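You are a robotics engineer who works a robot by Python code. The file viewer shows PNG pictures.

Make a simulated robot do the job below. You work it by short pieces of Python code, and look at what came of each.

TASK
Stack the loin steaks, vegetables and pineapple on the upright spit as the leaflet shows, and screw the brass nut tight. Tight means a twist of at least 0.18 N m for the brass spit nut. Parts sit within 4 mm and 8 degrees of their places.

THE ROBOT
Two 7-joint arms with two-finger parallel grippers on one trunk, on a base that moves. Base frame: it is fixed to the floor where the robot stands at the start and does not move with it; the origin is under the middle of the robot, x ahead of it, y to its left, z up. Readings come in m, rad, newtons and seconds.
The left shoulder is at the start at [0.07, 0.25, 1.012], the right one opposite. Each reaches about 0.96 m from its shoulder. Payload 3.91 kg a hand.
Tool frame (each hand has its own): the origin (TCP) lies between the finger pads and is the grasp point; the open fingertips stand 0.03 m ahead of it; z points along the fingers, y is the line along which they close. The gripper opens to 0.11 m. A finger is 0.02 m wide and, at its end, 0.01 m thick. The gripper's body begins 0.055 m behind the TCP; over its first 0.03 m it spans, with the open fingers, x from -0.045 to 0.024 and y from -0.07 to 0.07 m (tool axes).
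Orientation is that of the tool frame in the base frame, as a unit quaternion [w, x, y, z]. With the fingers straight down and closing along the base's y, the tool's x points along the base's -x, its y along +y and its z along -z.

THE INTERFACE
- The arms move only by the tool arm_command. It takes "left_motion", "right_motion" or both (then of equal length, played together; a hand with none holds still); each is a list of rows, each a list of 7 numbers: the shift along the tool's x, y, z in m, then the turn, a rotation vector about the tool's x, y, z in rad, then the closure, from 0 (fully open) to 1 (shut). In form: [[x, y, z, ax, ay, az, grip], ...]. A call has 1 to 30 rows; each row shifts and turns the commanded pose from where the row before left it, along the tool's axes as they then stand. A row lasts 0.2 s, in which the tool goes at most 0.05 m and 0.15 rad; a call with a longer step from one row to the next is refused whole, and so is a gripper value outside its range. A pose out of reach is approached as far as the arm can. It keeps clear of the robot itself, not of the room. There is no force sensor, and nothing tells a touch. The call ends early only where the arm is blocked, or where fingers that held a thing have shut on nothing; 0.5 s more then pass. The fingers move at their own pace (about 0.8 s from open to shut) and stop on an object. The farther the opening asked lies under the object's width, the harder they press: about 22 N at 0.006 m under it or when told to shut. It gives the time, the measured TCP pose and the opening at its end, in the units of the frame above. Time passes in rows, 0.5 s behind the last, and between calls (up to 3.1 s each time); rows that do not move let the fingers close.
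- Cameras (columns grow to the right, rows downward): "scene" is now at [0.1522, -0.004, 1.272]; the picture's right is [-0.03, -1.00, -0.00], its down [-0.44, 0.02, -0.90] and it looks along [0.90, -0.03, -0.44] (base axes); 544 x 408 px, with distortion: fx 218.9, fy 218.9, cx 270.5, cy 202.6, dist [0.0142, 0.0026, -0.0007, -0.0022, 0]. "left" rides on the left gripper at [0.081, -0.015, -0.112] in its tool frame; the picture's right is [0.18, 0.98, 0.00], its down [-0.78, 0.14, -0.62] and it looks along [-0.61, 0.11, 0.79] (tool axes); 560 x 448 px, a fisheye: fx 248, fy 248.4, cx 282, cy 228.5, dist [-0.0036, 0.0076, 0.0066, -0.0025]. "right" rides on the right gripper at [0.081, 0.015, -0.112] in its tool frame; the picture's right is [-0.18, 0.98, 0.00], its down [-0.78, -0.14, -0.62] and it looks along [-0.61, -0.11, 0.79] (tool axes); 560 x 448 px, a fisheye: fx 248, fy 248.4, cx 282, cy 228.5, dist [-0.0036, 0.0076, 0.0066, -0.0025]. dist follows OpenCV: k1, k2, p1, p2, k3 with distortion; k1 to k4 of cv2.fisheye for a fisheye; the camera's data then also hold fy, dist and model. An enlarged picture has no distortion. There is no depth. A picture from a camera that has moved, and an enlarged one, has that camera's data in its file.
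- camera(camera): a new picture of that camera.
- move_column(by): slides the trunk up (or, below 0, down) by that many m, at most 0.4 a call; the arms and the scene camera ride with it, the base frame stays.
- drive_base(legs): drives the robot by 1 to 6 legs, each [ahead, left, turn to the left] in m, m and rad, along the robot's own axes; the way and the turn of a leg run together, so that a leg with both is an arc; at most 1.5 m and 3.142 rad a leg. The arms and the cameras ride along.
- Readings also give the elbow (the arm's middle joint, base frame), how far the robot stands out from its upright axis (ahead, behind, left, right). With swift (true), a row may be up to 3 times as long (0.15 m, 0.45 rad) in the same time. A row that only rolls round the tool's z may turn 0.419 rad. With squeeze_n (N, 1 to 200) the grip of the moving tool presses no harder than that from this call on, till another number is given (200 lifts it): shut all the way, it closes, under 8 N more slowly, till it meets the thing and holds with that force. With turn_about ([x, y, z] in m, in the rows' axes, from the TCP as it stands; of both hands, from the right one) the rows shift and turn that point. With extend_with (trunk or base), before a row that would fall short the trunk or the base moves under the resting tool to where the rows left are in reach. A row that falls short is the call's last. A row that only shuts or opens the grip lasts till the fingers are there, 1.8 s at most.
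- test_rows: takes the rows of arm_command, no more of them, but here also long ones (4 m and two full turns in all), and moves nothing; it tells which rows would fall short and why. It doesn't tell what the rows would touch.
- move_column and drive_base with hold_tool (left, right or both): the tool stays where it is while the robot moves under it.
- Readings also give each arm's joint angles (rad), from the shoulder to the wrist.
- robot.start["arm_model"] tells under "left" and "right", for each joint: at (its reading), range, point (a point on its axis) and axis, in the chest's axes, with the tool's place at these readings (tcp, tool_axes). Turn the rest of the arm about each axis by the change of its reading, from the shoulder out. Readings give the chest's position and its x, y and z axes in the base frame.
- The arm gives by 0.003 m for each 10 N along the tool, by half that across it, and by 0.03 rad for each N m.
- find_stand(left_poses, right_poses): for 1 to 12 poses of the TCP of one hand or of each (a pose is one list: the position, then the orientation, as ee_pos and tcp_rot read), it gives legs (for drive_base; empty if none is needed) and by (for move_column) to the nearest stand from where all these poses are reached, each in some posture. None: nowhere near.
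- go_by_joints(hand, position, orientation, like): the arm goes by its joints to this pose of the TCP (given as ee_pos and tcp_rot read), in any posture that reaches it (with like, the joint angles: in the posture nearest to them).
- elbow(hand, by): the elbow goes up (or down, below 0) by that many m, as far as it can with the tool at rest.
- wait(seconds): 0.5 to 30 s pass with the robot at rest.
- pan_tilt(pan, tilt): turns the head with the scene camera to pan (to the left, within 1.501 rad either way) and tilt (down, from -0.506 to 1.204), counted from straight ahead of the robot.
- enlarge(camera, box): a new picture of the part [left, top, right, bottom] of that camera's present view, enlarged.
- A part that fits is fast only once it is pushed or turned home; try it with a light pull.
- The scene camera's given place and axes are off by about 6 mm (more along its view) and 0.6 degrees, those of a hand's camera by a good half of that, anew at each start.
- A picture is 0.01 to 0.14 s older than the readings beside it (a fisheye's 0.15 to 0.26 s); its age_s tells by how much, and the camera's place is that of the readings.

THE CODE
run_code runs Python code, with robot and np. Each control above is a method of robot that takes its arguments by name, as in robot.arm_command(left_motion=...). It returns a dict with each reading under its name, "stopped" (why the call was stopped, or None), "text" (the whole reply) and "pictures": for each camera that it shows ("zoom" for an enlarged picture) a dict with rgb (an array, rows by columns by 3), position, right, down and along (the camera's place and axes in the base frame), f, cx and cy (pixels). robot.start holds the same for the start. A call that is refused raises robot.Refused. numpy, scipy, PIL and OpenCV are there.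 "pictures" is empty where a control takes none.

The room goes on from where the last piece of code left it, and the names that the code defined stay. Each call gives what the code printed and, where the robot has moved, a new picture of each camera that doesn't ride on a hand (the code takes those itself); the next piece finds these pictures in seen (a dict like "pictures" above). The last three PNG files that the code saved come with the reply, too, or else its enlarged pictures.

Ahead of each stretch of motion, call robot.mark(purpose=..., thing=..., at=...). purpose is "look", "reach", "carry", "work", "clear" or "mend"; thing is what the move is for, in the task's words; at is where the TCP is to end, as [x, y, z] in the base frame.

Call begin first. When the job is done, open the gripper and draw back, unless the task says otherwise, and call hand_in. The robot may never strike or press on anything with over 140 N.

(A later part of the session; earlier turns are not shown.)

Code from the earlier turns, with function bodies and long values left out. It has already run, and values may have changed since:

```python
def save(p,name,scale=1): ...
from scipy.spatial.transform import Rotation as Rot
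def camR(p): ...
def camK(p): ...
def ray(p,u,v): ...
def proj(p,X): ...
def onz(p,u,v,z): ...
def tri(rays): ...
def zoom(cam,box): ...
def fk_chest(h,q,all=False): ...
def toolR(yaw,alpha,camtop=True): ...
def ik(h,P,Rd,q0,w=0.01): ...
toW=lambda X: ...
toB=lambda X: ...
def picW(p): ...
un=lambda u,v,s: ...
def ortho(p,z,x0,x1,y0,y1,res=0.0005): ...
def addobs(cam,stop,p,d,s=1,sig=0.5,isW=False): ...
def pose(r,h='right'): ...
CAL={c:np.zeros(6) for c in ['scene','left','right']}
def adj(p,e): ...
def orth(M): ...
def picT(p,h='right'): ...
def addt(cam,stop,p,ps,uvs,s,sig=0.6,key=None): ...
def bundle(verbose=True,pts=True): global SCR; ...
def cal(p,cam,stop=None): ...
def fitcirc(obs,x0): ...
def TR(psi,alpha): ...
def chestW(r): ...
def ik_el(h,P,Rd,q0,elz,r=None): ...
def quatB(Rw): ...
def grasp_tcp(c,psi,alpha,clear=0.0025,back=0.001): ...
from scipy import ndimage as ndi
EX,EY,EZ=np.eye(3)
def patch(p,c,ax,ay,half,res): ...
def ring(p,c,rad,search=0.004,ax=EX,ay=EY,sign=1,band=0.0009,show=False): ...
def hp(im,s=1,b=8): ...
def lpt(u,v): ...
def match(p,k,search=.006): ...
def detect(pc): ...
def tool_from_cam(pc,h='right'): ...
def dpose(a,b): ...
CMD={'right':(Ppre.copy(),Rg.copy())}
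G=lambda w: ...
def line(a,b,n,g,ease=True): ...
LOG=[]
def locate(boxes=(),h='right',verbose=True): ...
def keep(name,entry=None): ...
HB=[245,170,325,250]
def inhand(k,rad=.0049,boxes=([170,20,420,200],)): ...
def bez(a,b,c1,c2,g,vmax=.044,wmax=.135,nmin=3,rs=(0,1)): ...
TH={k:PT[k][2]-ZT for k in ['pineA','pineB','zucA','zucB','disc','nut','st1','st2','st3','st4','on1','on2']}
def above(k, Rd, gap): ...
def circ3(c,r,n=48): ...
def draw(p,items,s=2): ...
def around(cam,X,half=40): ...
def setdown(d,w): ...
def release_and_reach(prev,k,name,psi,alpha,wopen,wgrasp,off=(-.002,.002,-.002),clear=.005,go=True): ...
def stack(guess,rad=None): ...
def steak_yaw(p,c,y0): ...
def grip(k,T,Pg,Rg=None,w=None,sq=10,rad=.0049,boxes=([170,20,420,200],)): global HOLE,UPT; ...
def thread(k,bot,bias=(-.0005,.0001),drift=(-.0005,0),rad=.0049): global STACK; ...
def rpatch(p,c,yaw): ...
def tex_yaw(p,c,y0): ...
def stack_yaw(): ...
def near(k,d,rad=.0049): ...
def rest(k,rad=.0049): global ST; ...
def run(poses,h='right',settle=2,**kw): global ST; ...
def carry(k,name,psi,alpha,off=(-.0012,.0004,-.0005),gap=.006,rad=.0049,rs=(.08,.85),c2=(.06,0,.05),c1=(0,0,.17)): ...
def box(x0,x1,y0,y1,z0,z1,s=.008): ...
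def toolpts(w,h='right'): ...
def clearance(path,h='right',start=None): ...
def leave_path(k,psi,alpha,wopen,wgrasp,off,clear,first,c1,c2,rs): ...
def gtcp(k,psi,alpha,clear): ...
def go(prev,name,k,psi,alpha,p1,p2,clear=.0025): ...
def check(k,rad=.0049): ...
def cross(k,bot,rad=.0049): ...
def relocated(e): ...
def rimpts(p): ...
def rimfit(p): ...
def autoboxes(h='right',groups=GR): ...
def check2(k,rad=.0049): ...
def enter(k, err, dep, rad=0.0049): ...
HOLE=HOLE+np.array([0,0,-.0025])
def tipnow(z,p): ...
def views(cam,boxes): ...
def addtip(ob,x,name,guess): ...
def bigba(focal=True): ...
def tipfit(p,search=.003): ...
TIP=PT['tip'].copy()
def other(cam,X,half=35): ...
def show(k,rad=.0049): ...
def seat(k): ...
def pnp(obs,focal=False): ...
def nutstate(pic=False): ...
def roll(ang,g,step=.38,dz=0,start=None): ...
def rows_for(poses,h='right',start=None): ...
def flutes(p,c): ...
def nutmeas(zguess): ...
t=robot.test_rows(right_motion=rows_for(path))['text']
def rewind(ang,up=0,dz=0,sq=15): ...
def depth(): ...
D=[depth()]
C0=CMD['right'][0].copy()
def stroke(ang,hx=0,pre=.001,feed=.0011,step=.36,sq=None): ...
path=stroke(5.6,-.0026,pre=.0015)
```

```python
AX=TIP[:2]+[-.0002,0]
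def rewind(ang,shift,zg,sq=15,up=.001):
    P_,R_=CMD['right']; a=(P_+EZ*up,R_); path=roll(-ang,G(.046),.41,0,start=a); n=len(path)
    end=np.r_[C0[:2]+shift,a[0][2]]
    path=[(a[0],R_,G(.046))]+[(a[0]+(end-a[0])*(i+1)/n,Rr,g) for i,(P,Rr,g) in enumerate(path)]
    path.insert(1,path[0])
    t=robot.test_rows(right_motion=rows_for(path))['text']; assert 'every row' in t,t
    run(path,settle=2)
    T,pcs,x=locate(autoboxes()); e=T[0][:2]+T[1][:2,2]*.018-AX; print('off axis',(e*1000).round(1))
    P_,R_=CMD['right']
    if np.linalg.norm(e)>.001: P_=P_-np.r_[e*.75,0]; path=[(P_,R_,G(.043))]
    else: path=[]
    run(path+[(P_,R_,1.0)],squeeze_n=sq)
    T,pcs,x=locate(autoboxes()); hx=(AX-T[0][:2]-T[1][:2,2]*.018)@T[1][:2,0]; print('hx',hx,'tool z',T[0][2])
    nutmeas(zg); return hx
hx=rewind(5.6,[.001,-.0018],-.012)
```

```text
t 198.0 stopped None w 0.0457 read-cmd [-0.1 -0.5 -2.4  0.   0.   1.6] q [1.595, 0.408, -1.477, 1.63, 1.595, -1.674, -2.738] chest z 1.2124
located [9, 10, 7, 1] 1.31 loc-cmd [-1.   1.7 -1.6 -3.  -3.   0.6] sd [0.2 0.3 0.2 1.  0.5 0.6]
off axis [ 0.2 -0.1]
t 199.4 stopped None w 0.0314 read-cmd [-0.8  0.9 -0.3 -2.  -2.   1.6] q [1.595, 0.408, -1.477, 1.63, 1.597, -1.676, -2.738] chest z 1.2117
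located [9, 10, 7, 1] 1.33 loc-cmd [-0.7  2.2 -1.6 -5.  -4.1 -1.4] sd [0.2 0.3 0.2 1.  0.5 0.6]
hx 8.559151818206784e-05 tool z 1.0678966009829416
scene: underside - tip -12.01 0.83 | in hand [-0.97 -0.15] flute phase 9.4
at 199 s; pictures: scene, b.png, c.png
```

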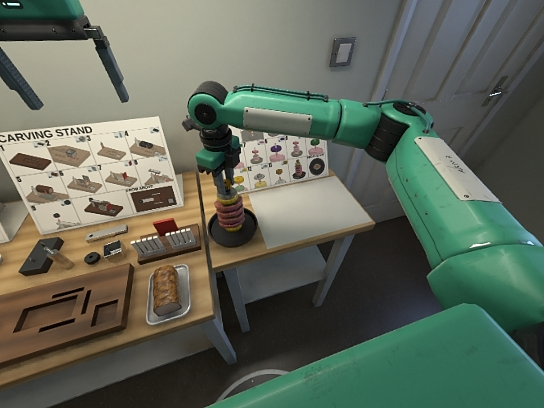

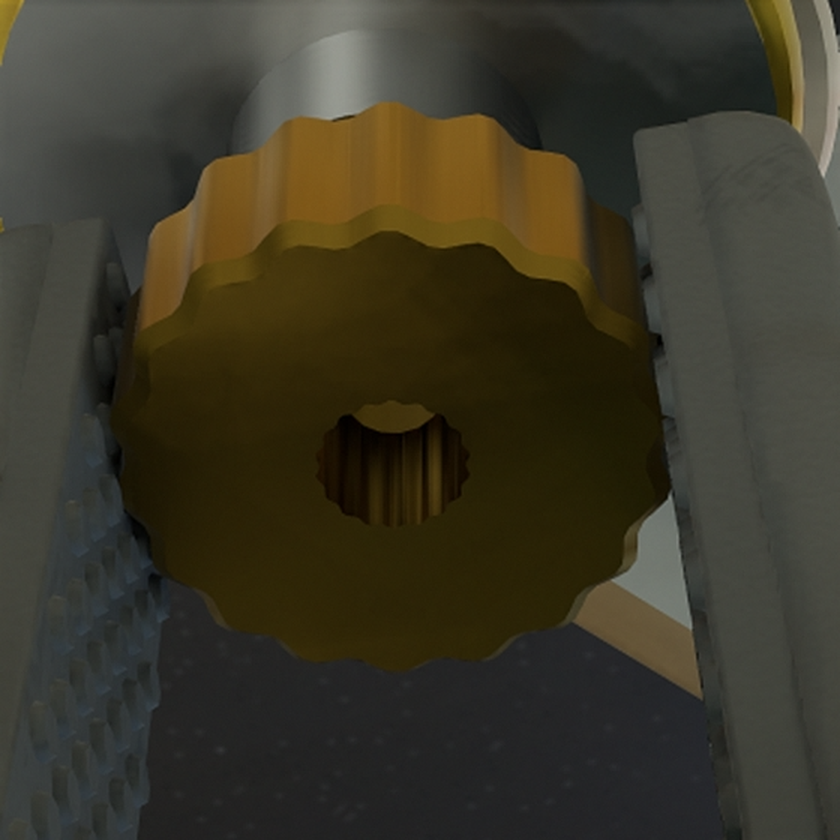

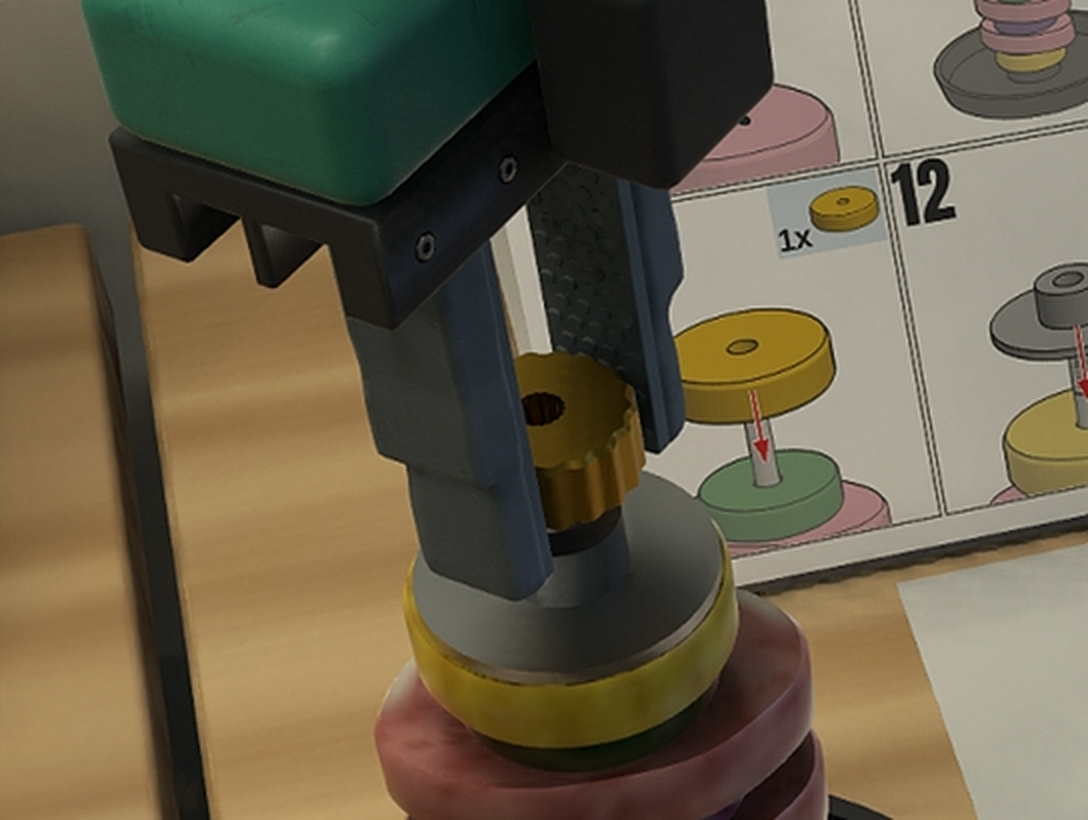

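```python
zg=-.012
for i in range(2):
    run(stroke(5.6,hx,pre=.0005),settle=0); zg-=.0011
    hx=rewind(5.6,[.001,-.0018],zg,up=.0007)
```

```text
t 203.2 stopped None w 0.0315 read-cmd [ 0.6 -1.5 -0.6 -1.8 -7.  -4.8] q [1.66, 0.408, -1.567, 1.623, 1.651, -1.609, 2.855] chest z 1.2108
t 207.3 stopped None w 0.0465 read-cmd [-0.7  1.1 -1.5 -2.   2.   5.9] q [1.599, 0.41, -1.484, 1.63, 1.6, -1.665, -2.747] chest z 1.2094
located [9, 10, 7, 1] 1.3 loc-cmd [-1.7  2.4 -2.2 -3.7 -0.5  7.2] sd [0.2 0.3 0.2 1.  0.5 0.6]
off axis [-0.5  0.7]
t 208.6 stopped None w 0.0313 read-cmd [-1.2  1.2 -3.  -4.   2.1  5.9] q [1.599, 0.408, -1.482, 1.627, 1.6, -1.667, -2.747] chest z 1.2094
located [9, 10, 7, 1] 1.35 loc-cmd [-1.4  2.8 -2.3 -5.7 -1.1  5.2] sd [0.2 0.3 0.2 1.  0.5 0.6]
hx -0.0008294780406352872 tool z 1.0663364333204757
scene: underside - tip -13.27 0.85 | in hand [-2.1  -0.18] flute phase -5.0
t 212.4 stopped None w 0.0313 read-cmd [ 0.2 -0.8 -0.3 -5.7 -1.9  2.3] q [1.655, 0.405, -1.566, 1.616, 1.651, -1.611, 2.852] chest z 1.2111
t 216.5 stopped None w 0.0466 read-cmd [-2.6  0.3 -1.8 -2.   0.   7.3] q [1.592, 0.405, -1.477, 1.627, 1.593, -1.67, -2.745] chest z 1.2105
located [9, 10, 7, 1] 1.3 loc-cmd [-1.5  2.4 -2.7 -4.3 -2.8  5.8] sd [0.2 0.3 0.2 1.  0.5 0.6]
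off axis [-0.3  0.6]
t 217.9 stopped None w 0.0304 read-cmd [-0.3  1.8 -2.  -0.  -2.   5.9] q [1.592, 0.407, -1.477, 1.627, 1.593, -1.674, -2.745] chest z 1.2105
located [9, 10, 7, 1] 1.28 loc-cmd [-1.6  2.8 -2.6 -5.3 -4.5  4. ] sd [0.2 0.3 0.2 1.  0.5 0.6]
hx -0.0009442095233052662 tool z 1.0650602298696894
scene: underside - tip -14.46 0.86 | in hand [-2.37 -0.24] flute phase -0.2
at 218 s; pictures: scene, b.png, c.png
```

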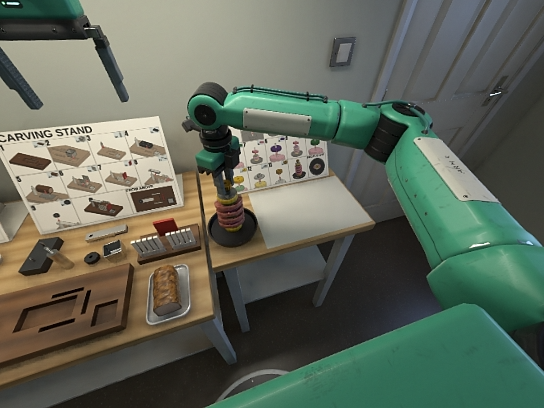

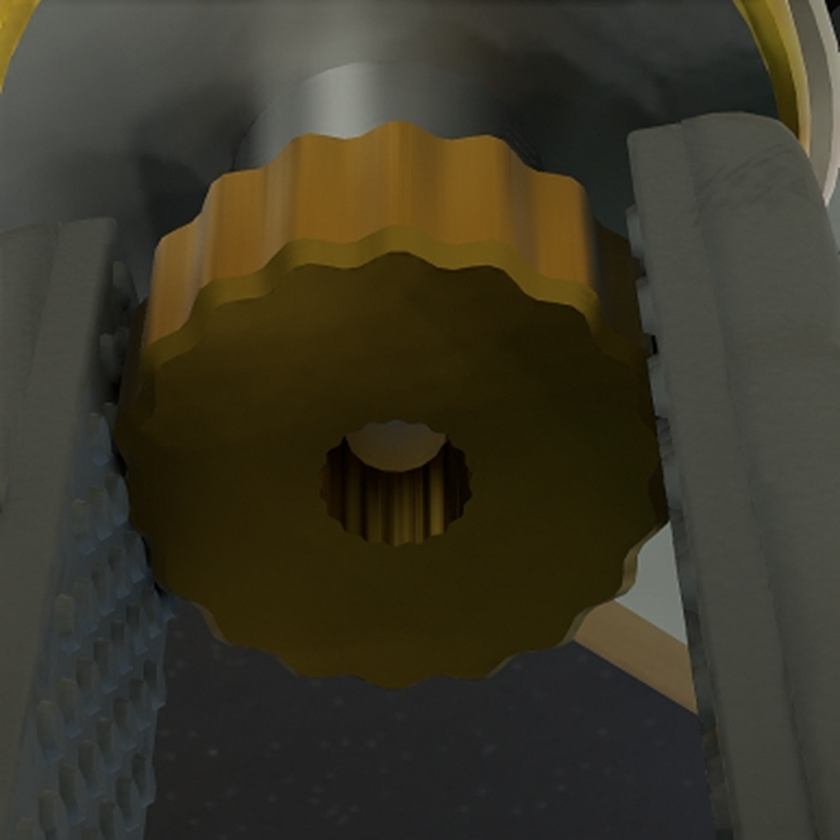

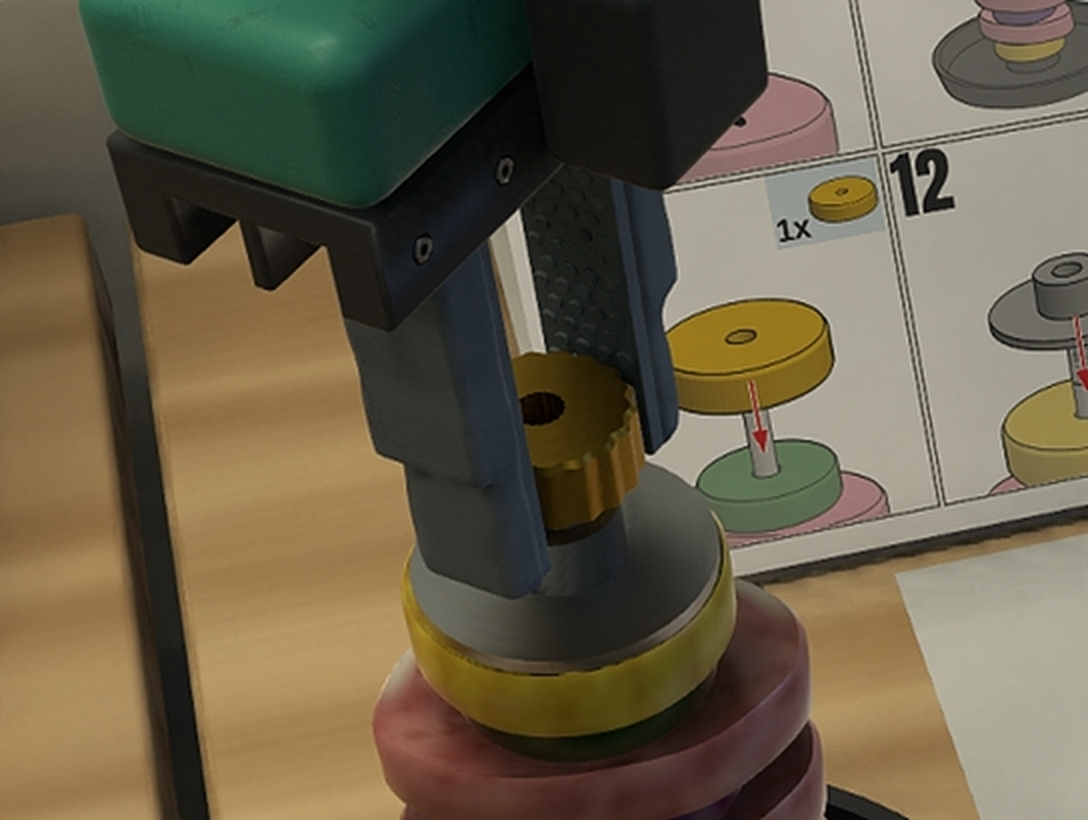

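```python
def phase():
    zt=adj(picT(zoom('right',HB)),CAL['right']); c=ring(zt,HOLE,.0043,search=.004)['C']
    a=np.radians(np.arange(120,240,1.)); rr=np.arange(.0135,.0175,.00005); f=ndi.gaussian_filter(zt['rgb'].astype(float),(1,1,0)); e=[]
    for ai in a:
        uv=proj(zt,c+np.outer(rr,[np.cos(ai),np.sin(ai),0]))
        v=np.array([ndi.map_coordinates(f[...,j],uv.T[::-1],order=1) for j in range(3)]); e.append(rr[np.linalg.norm(np.gradient(v,axis=1),axis=0).argmax()])
    e=np.array(e); A=np.c_[np.cos(18*a),np.sin(18*a),np.cos(a),np.sin(a),a*0+1]; x=np.linalg.lstsq(A,e,rcond=None)[0]
    return round(np.degrees(np.arctan2(x[1],x[0]))/18,2),round(np.hypot(*x[:2])*1000,2),zt
def status():
    T,pcs,x=locate(autoboxes()); ph=phase(); print('   phase',ph[:2],'tool z',round(T[0][2],5)); return ph[0],dpose(T,CMD['right'])[5],ph[2]
def part(ang,hx,step=.25):
    P_,R_=CMD['right']; path=roll(ang,1.0,step); n=len(path)
    return [(np.r_[(C0-Rr[:,0]*hx)[:2],P_[2]-ang*.0002*(i+1)/n],Rr,g) for i,(P,Rr,g) in enumerate(path)]
ph0,_,_=status(); SREF=other('scene',TIP-EZ*.07,45)
run(stroke(3.6,hx,pre=.0005,feed=.0007),settle=2); ph,yaw,zt=status()
for i in range(3):
    if abs((ph-ph0+10)%20-10)>3: break
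    ph0=ph; run(part(.66-.05*(i!=1),hx),settle=2); ph,yaw,zt=status()
save(zt,'b.png',1.5); save(np.hstack([SREF['rgb'][:,100:450],other('scene',TIP-EZ*.07,45)['rgb'][:,100:450]]),'c.png',2)
```

```text
located [9, 10, 7, 1] 1.27 loc-cmd [-1.6  2.8 -2.6 -5.3 -4.5  4. ] sd [0.2 0.3 0.2 1.  0.5 0.6]
   phase (np.float64(-9.65), np.float64(0.42)) tool z 1.06506
t 220.6 stopped None w 0.0304 read-cmd [-0.6 -0.6 -1.  -3.9  1.  -0.1] q [1.625, 0.407, -1.524, 1.623, 1.621, -1.635, 0.857] chest z 1.2111
located [14, 5, 11, 1, 2] 1.35 loc-cmd [-0.8  0.1 -2.1 -1.  -0.6  0.8] sd [0.1 0.3 0.1 0.7 0.3 0.3]
   phase (np.float64(-9.83), np.float64(0.39)) tool z 1.06437
t 221.9 stopped None w 0.0304 read-cmd [-0.1 -0.6 -1.  -2.7 -0.7 -0.7] q [1.63, 0.407, -1.532, 1.621, 1.628, -1.63, 1.464] chest z 1.2112
located [11, 1, 1, 10, 1] 1.29 loc-cmd [-0.8  0.7 -1.8 -3.8 -0.4 -0.8] sd [0.2 0.3 0.1 0.7 0.4 0.3]
   phase (np.float64(9.41), np.float64(0.4)) tool z 1.06461
t 223.2 stopped None w 0.0304 read-cmd [ 0.4 -1.  -1.1 -0.3 -2.8  4.5] q [1.639, 0.405, -1.546, 1.621, 1.632, -1.621, 2.121] chest z 1.2121
located [5, 2, 0, 5, 1] 1.55 loc-cmd [-0.7  0.5 -1.9 -1.  -4.7  5.2] sd [0.2 0.2 0.1 0.6 0.6 0.5]
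   phase (np.float64(9.9), np.float64(0.4)) tool z 1.06437
t 224.5 stopped None w 0.0304 read-cmd [ 0.6 -1.5 -1.  -3.7 -1.5  0. ] q [1.646, 0.407, -1.557, 1.62, 1.641, -1.614, 2.733] chest z 1.2118
located [15, 6, 1, 2] 1.66 loc-cmd [-0.3 -0.2 -2.2 -1.7 -4.   8.3] sd [0.4 0.3 0.2 0.8 1.  0.5]
   phase (np.float64(-9.68), np.float64(0.45)) tool z 1.06391
at 225 s; pictures: scene, b.png, c.png
```

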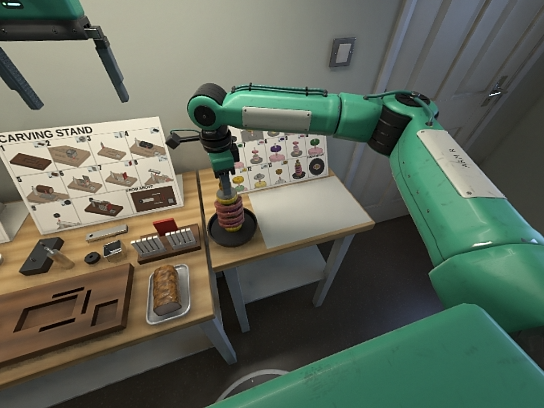

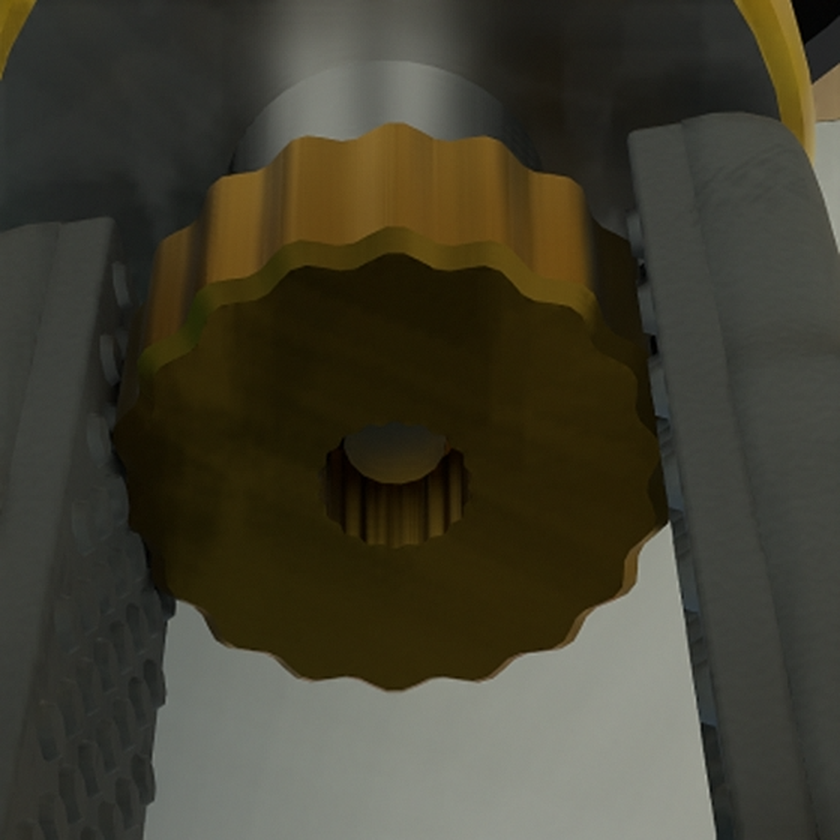

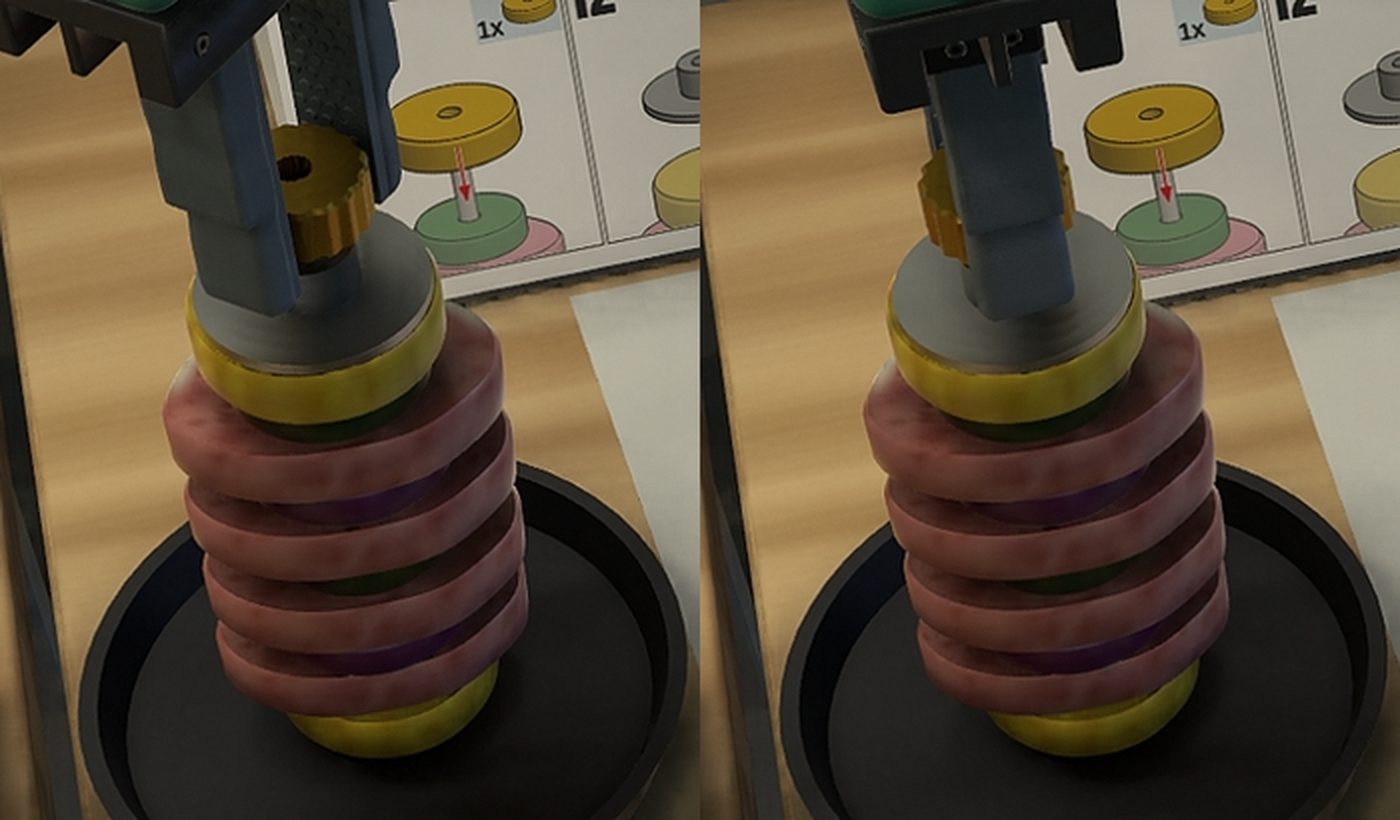

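```python
hx=rewind(5.47,[.0014,-.0024],-.0156,up=.0007)
ph0,yaw0,_=status()
for i in range(6):
    run(stroke(.52,hx,pre=.0003,feed=.0001,step=.18) if i==0 else part(.52,hx,.2),settle=2); ph,yaw,zt=status()
    if abs((ph-ph0+10)%20-10)>2.5 or yaw>11: break
    ph0=ph
save(zt,'b.png',1.5); save(np.hstack([SREF['rgb'][:,100:450],other('scene',TIP-EZ*.07,45)['rgb'][:,100:450]]),'c.png',2)
```

```text
t 228.7 stopped None w 0.0455 read-cmd [-2.8  0.6 -1.5 -4.1 -3.9 10.3] q [1.588, 0.405, -1.477, 1.628, 1.592, -1.674, -2.737] chest z 1.2121
located [8, 10, 7, 1] 1.33 loc-cmd [-2.8  2.2 -2.7 -6.7 -6.7  9.4] sd [0.2 0.3 0.2 1.  0.5 0.6]
off axis [-1.1 -0.2]
t 229.7 stopped None w 0.0315 read-cmd [-0.9  0.3 -3.3 -4.   2.1  0.3] q [1.587, 0.41, -1.475, 1.632, 1.592, -1.672, -2.73] chest z 1.2121
located [8, 10, 15, 1] 1.6 loc-cmd [-2.2  2.6 -3.1 -4.9 -2.8 -0.5] sd [0.2 0.3 0.2 1.  0.5 0.6]
hx -4.0387685765709726e-05 tool z 1.0637718898225572
scene: underside - tip -15.36 0.82 | in hand [-0.69 -0.21] flute phase -2.2
located [8, 10, 15, 1] 1.6 loc-cmd [-2.2  2.6 -3.1 -4.8 -2.8 -0.5] sd [0.2 0.3 0.2 1.  0.5 0.6]
   phase (np.float64(3.83), np.float64(0.44)) tool z 1.06377
t 231.0 stopped None w 0.0313 read-cmd [ 0.7 -1.1 -1.9 -5.5 -4.7  4.9] q [1.595, 0.401, -1.485, 1.62, 1.599, -1.67, -2.218] chest z 1.2112
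located [2, 6, 0] 1.42 loc-cmd [-0.4  0.3 -3.  -6.3 -7.2  5.5] sd [0.3 0.6 0.5 2.4 0.5 1.1]
   phase (np.float64(0.62), np.float64(0.36)) tool z 1.0634
at 231 s; pictures: scene, b.png, c.png
```

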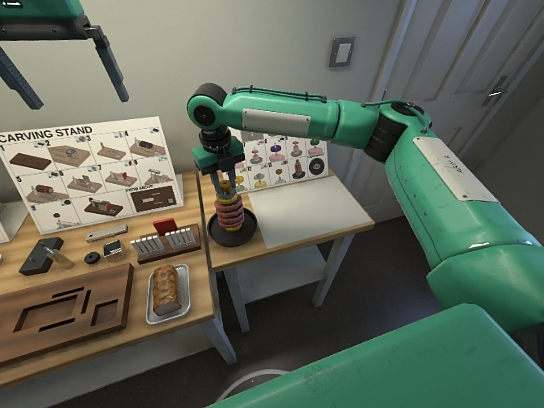

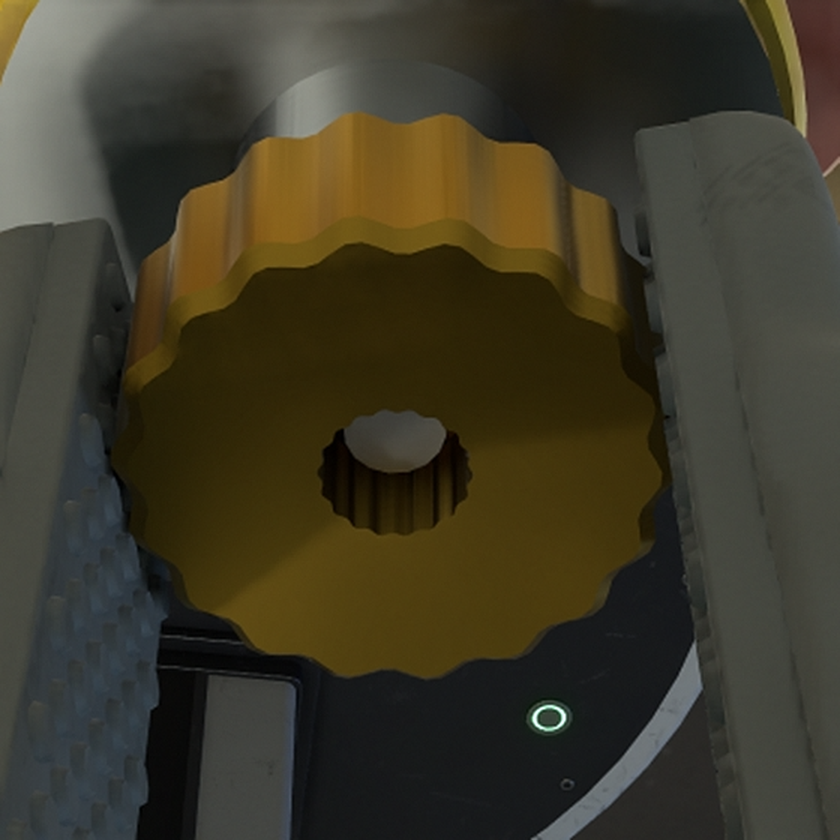

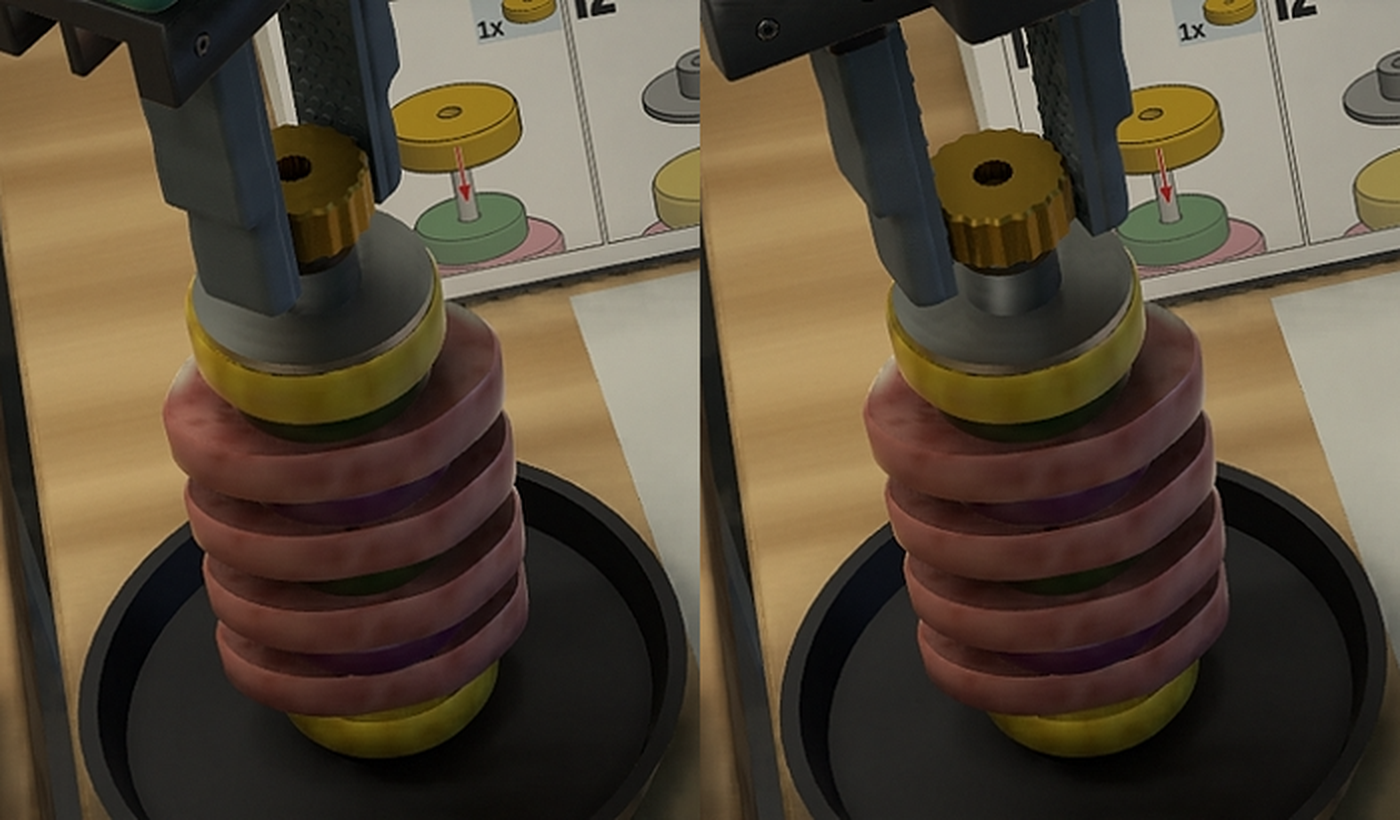

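```python
ph0=ph
for i in range(8):
    run(part(.26,hx,.14),settle=2); ph,yaw,zt=status(); slip=-((ph-ph0+17)%20-17); ph0=ph; print('   slip deg',round(slip,1),'of 14.9; lag mrad',yaw)
    if slip>6 or yaw>16: break
save(zt,'b.png',1.5); save(np.hstack([SREF['rgb'][:,100:450],other('scene',TIP-EZ*.07,45)['rgb'][:,100:450]]),'c.png',2)
```

```text
t 232.1 stopped None w 0.0309 read-cmd [-0.8  1.3 -1.  -1.8  0.8  6. ] q [1.59, 0.405, -1.477, 1.621, 1.592, -1.67, -1.96] chest z 1.2103
located [3, 1, 5, 0] 0.92 loc-cmd [-1.   2.6 -1.9 -6.1 -0.8  3.9] sd [0.4 0.3 0.4 1.8 0.6 0.8]
   phase (np.float64(-7.28), np.float64(0.43)) tool z 1.06452
   slip deg 7.9 of 14.9; lag mrad 3.9
at 232 s; pictures: scene, b.png, c.png
```

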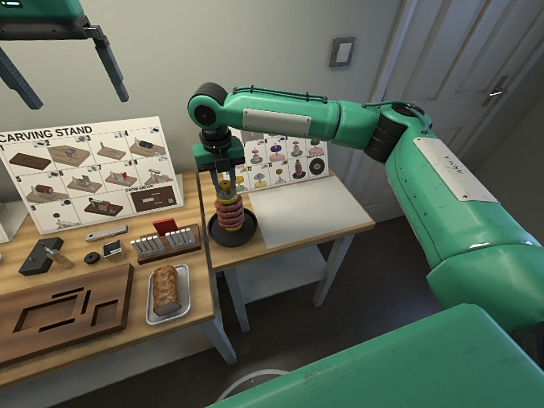

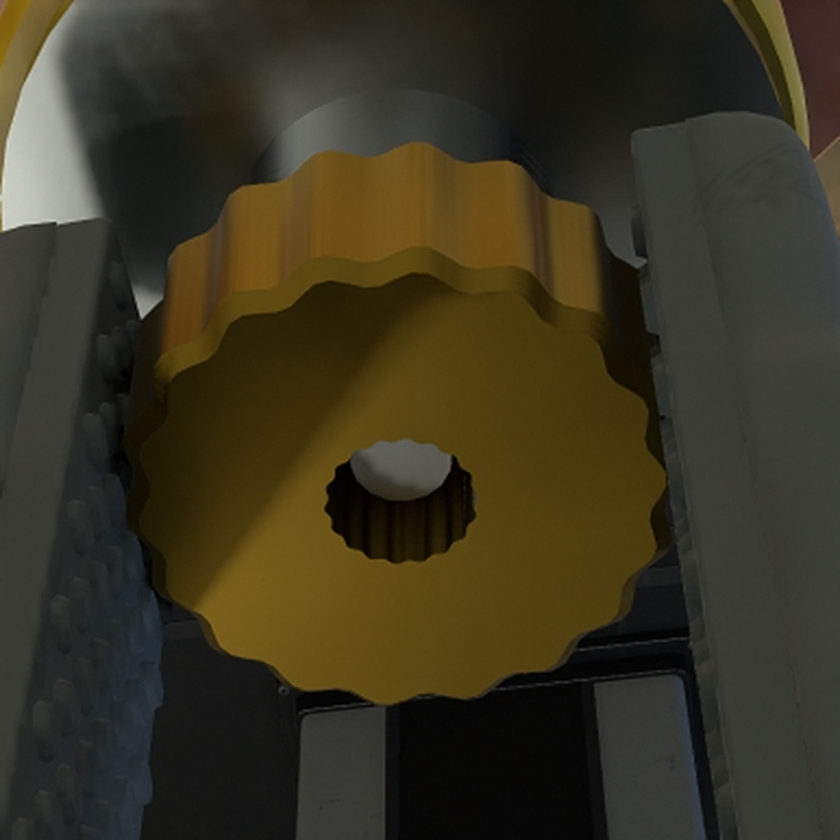

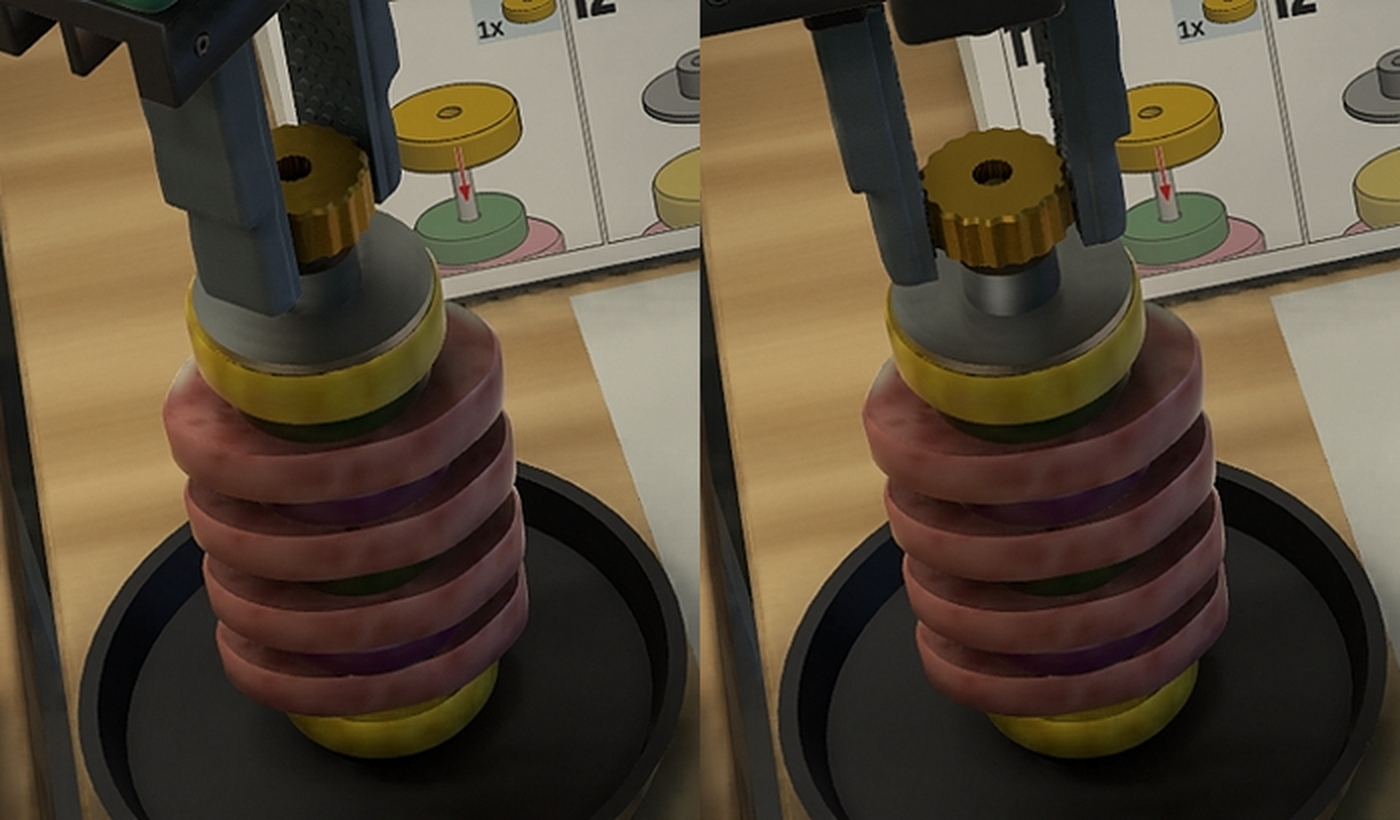

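```python
P_,R_=CMD['right']; run([(P_,R_,1.0)],squeeze_n=200)
ph0,yaw,_=status()
def tight(ang=.26):
    T=[e for e in LOG if e[0]=='right'][-1][4]; h=(AX-T[0][:2]-T[1][:2,2]*.018)@T[1][:2,0]
    P_,R_=CMD['right']; piv=P_+R_[:,0]*h; print('   hx',round(h*1000,1))
    return [(piv-Rr[:,0]*h,Rr,g) for P,Rr,g in roll(ang,1.0,.14)]
for i in range(6):
    run(tight(),settle=2); ph,yaw,zt=status(); slip=-((ph-ph0+17.5)%20-17.5); ph0=ph; print('   slip deg',round(slip,1),'of 14.9; lag mrad',yaw)
    if slip>11 or yaw>16: break
save(zt,'b.png',1.5); save(np.hstack([SREF['rgb'][:,100:450],other('scene',TIP-EZ*.07,45)['rgb'][:,100:450]]),'c.png',2)
```

```text
t 232.6 stopped None w 0.0307 read-cmd [-0.8  1.3 -1.  -2.6 -1.   4.2] q [1.59, 0.403, -1.477, 1.621, 1.592, -1.67, -1.958] chest z 1.2103
located [2, 1, 5, 0] 0.98 loc-cmd [-1.   2.6 -1.9 -5.6 -1.5  2.5] sd [0.4 0.3 0.4 1.8 0.6 0.9]
   phase (np.float64(-7.35), np.float64(0.42)) tool z 1.0645
   hx -2.7
t 233.7 stopped None w 0.0307 read-cmd [-1.1  1.5 -1.1 -2.7 -0.7  6.2] q [1.599, 0.405, -1.491, 1.62, 1.599, -1.662, -1.702] chest z 1.2104
located [5, 5] 0.52 loc-cmd [-0.3  2.8 -1.9 -4.4 -1.9  6.7] sd [0.7 0.9 0.5 2.5 1.1 1.8]
   phase (np.float64(-7.87), np.float64(0.42)) tool z 1.06444
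   slip deg 0.5 of 14.9; lag mrad 6.7
   hx -2.9
t 234.8 stopped None w 0.0307 read-cmd [-1.5  1.6 -1.2 -4.  -1.9  2. ] q [1.593, 0.405, -1.484, 1.621, 1.595, -1.665, -1.438] chest z 1.2104
located [7, 9] 0.74 loc-cmd [-1.   2.2 -1.6 -4.3 -1.3  5. ] sd [0.2 0.4 0.3 1.3 0.6 0.7]
   phase (np.float64(-7.93), np.float64(0.42)) tool z 1.06481
   slip deg 0.1 of 14.9; lag mrad 5.0
   hx -2.0
t 235.9 stopped None w 0.0307 read-cmd [-0.8  1.2 -2.4 -1.4 -1.4  6.1] q [1.609, 0.408, -1.501, 1.623, 1.607, -1.653, -1.182] chest z 1.2099
located [9, 10] 0.86 loc-cmd [-0.6  1.9 -1.7 -3.7 -0.1  8.9] sd [0.4 0.5 0.3 1.5 1.1 0.7]
   phase (np.float64(-8.27), np.float64(0.42)) tool z 1.06472
   slip deg 0.3 of 14.9; lag mrad 8.9
   hx -1.9
t 237.2 stopped None w 0.0307 read-cmd [-1.6  0.7 -2.2 -0.4 -2.8 11.9] q [1.606, 0.407, -1.497, 1.625, 1.604, -1.658, -0.923] chest z 1.2099
located [10, 4, 11, 2] 0.81 loc-cmd [-1.1  1.6 -2.  -3.2 -1.2 13.4] sd [0.2 0.2 0.1 0.6 0.6 0.4]
   phase (np.float64(8.78), np.float64(0.45)) tool z 1.06433
   slip deg 3.0 of 14.9; lag mrad 13.4
   hx -1.4
t 238.3 stopped None w 0.0307 read-cmd [-1.9  0.8 -2.3  0.2 -4.5 13.2] q [1.602, 0.407, -1.492, 1.625, 1.6, -1.662, -0.665] chest z 1.2117
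located [12, 6, 8, 1] 1.07 loc-cmd [-1.4  1.2 -3.   0.8 -2.2 17.9] sd [0.2 0.3 0.2 0.5 0.8 0.6]
   phase (np.float64(8.54), np.float64(0.43)) tool z 1.06341
   slip deg 0.2 of 14.9; lag mrad 17.9
at 238 s; pictures: scene, b.png, c.png
```

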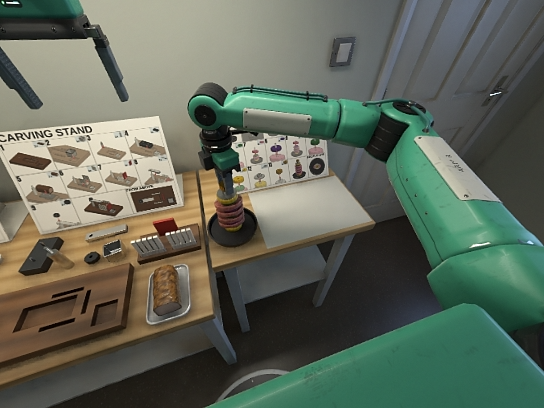

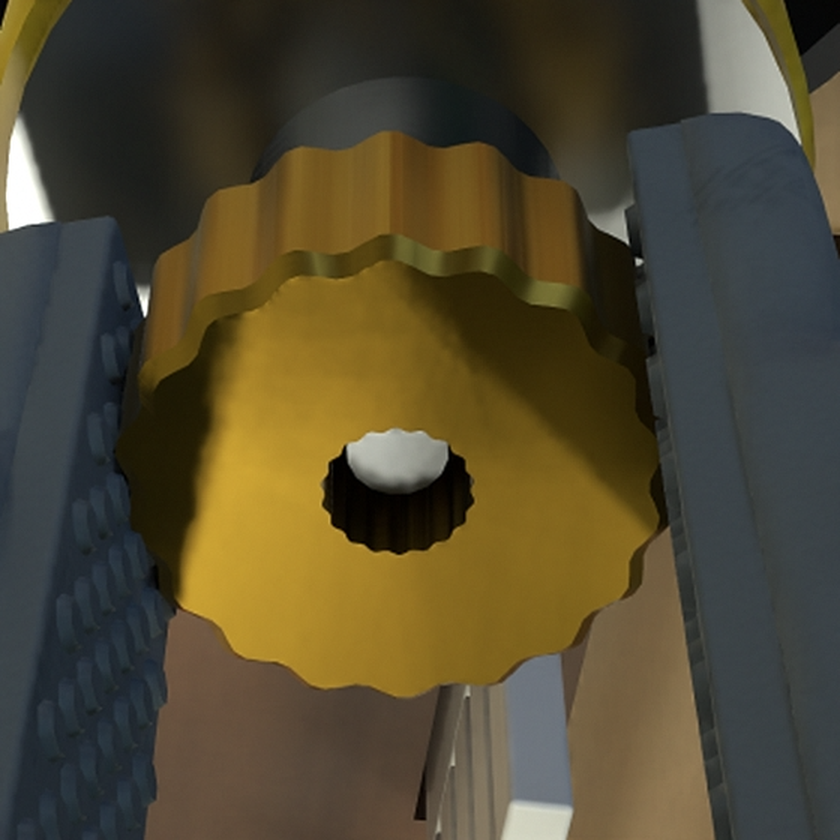

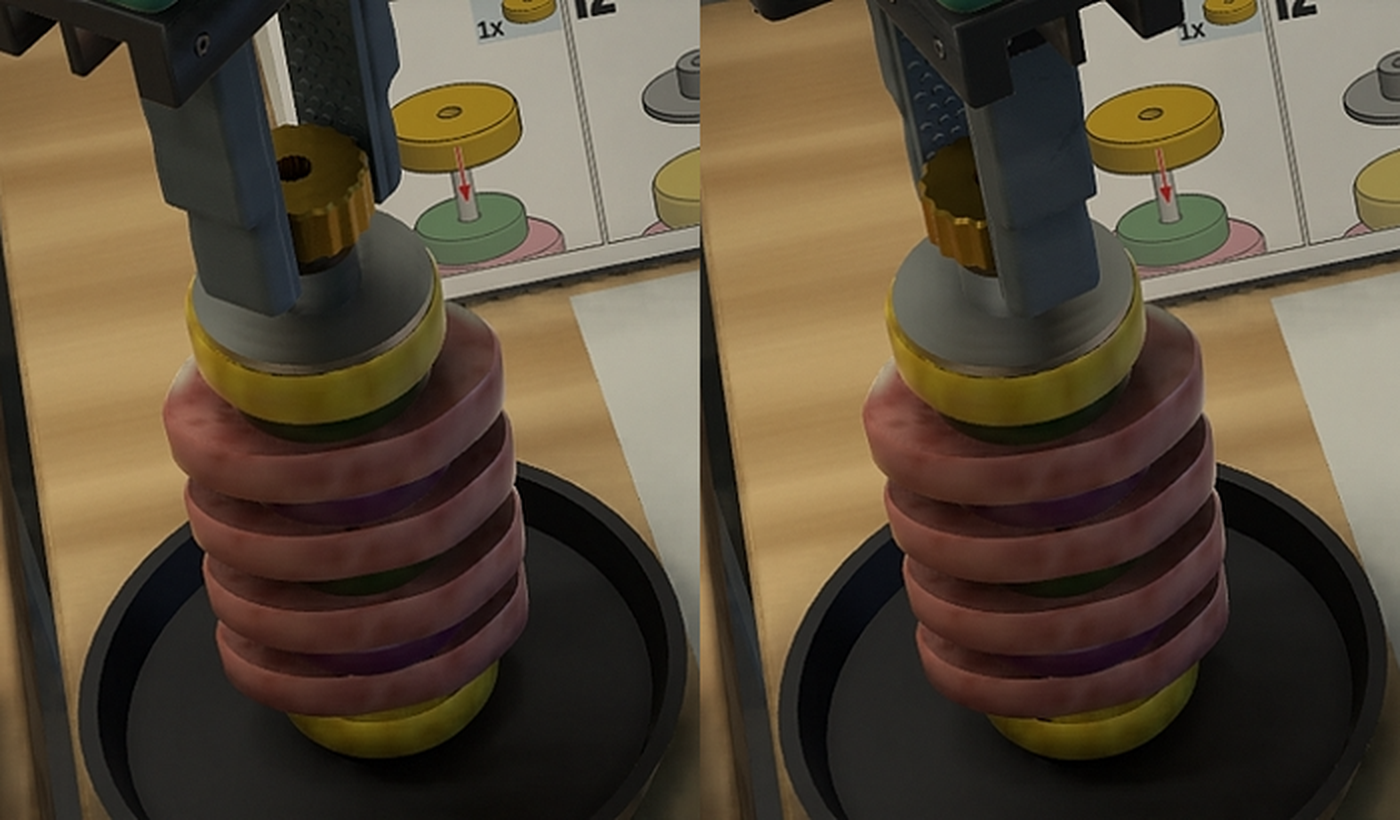

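```python
P_,R_=CMD['right']; robot.mark(purpose='clear',thing='brass spit nut',at=toB(P_).tolist())
yaw1,ph1=yaw,ph
run([(P_,R_,G(.07))]); ph,yaw,zt=status()
print('spring-back mrad',yaw1-yaw,'-> N m',(yaw1-yaw)/30,'nut turned back deg',(ph-ph1+10)%20-10-np.degrees((yaw1-yaw)/1000))
nutmeas(-.016)
```

```text
t 238.9 stopped None w 0.0694 read-cmd [-3.1  1.2 -2.3 -2.5 -3.7  7. ] q [1.602, 0.405, -1.492, 1.623, 1.6, -1.662, -0.66] chest z 1.2113
located [12, 6, 7, 1] 1.1 loc-cmd [-2.3  1.6 -3.2 -0.2 -2.7  6.8] sd [0.3 0.3 0.2 0.6 1.  0.6]
   phase (np.float64(8.72), np.float64(0.4)) tool z 1.06314
spring-back mrad 11.099999999999998 -> N m 0.36999999999999994 nut turned back deg -0.45598315259521216
scene: underside - tip -15.91 0.85 | in hand [-2.53  0.42] flute phase 8.6
at 239 s; pictures: scene, b.png, c.png
```

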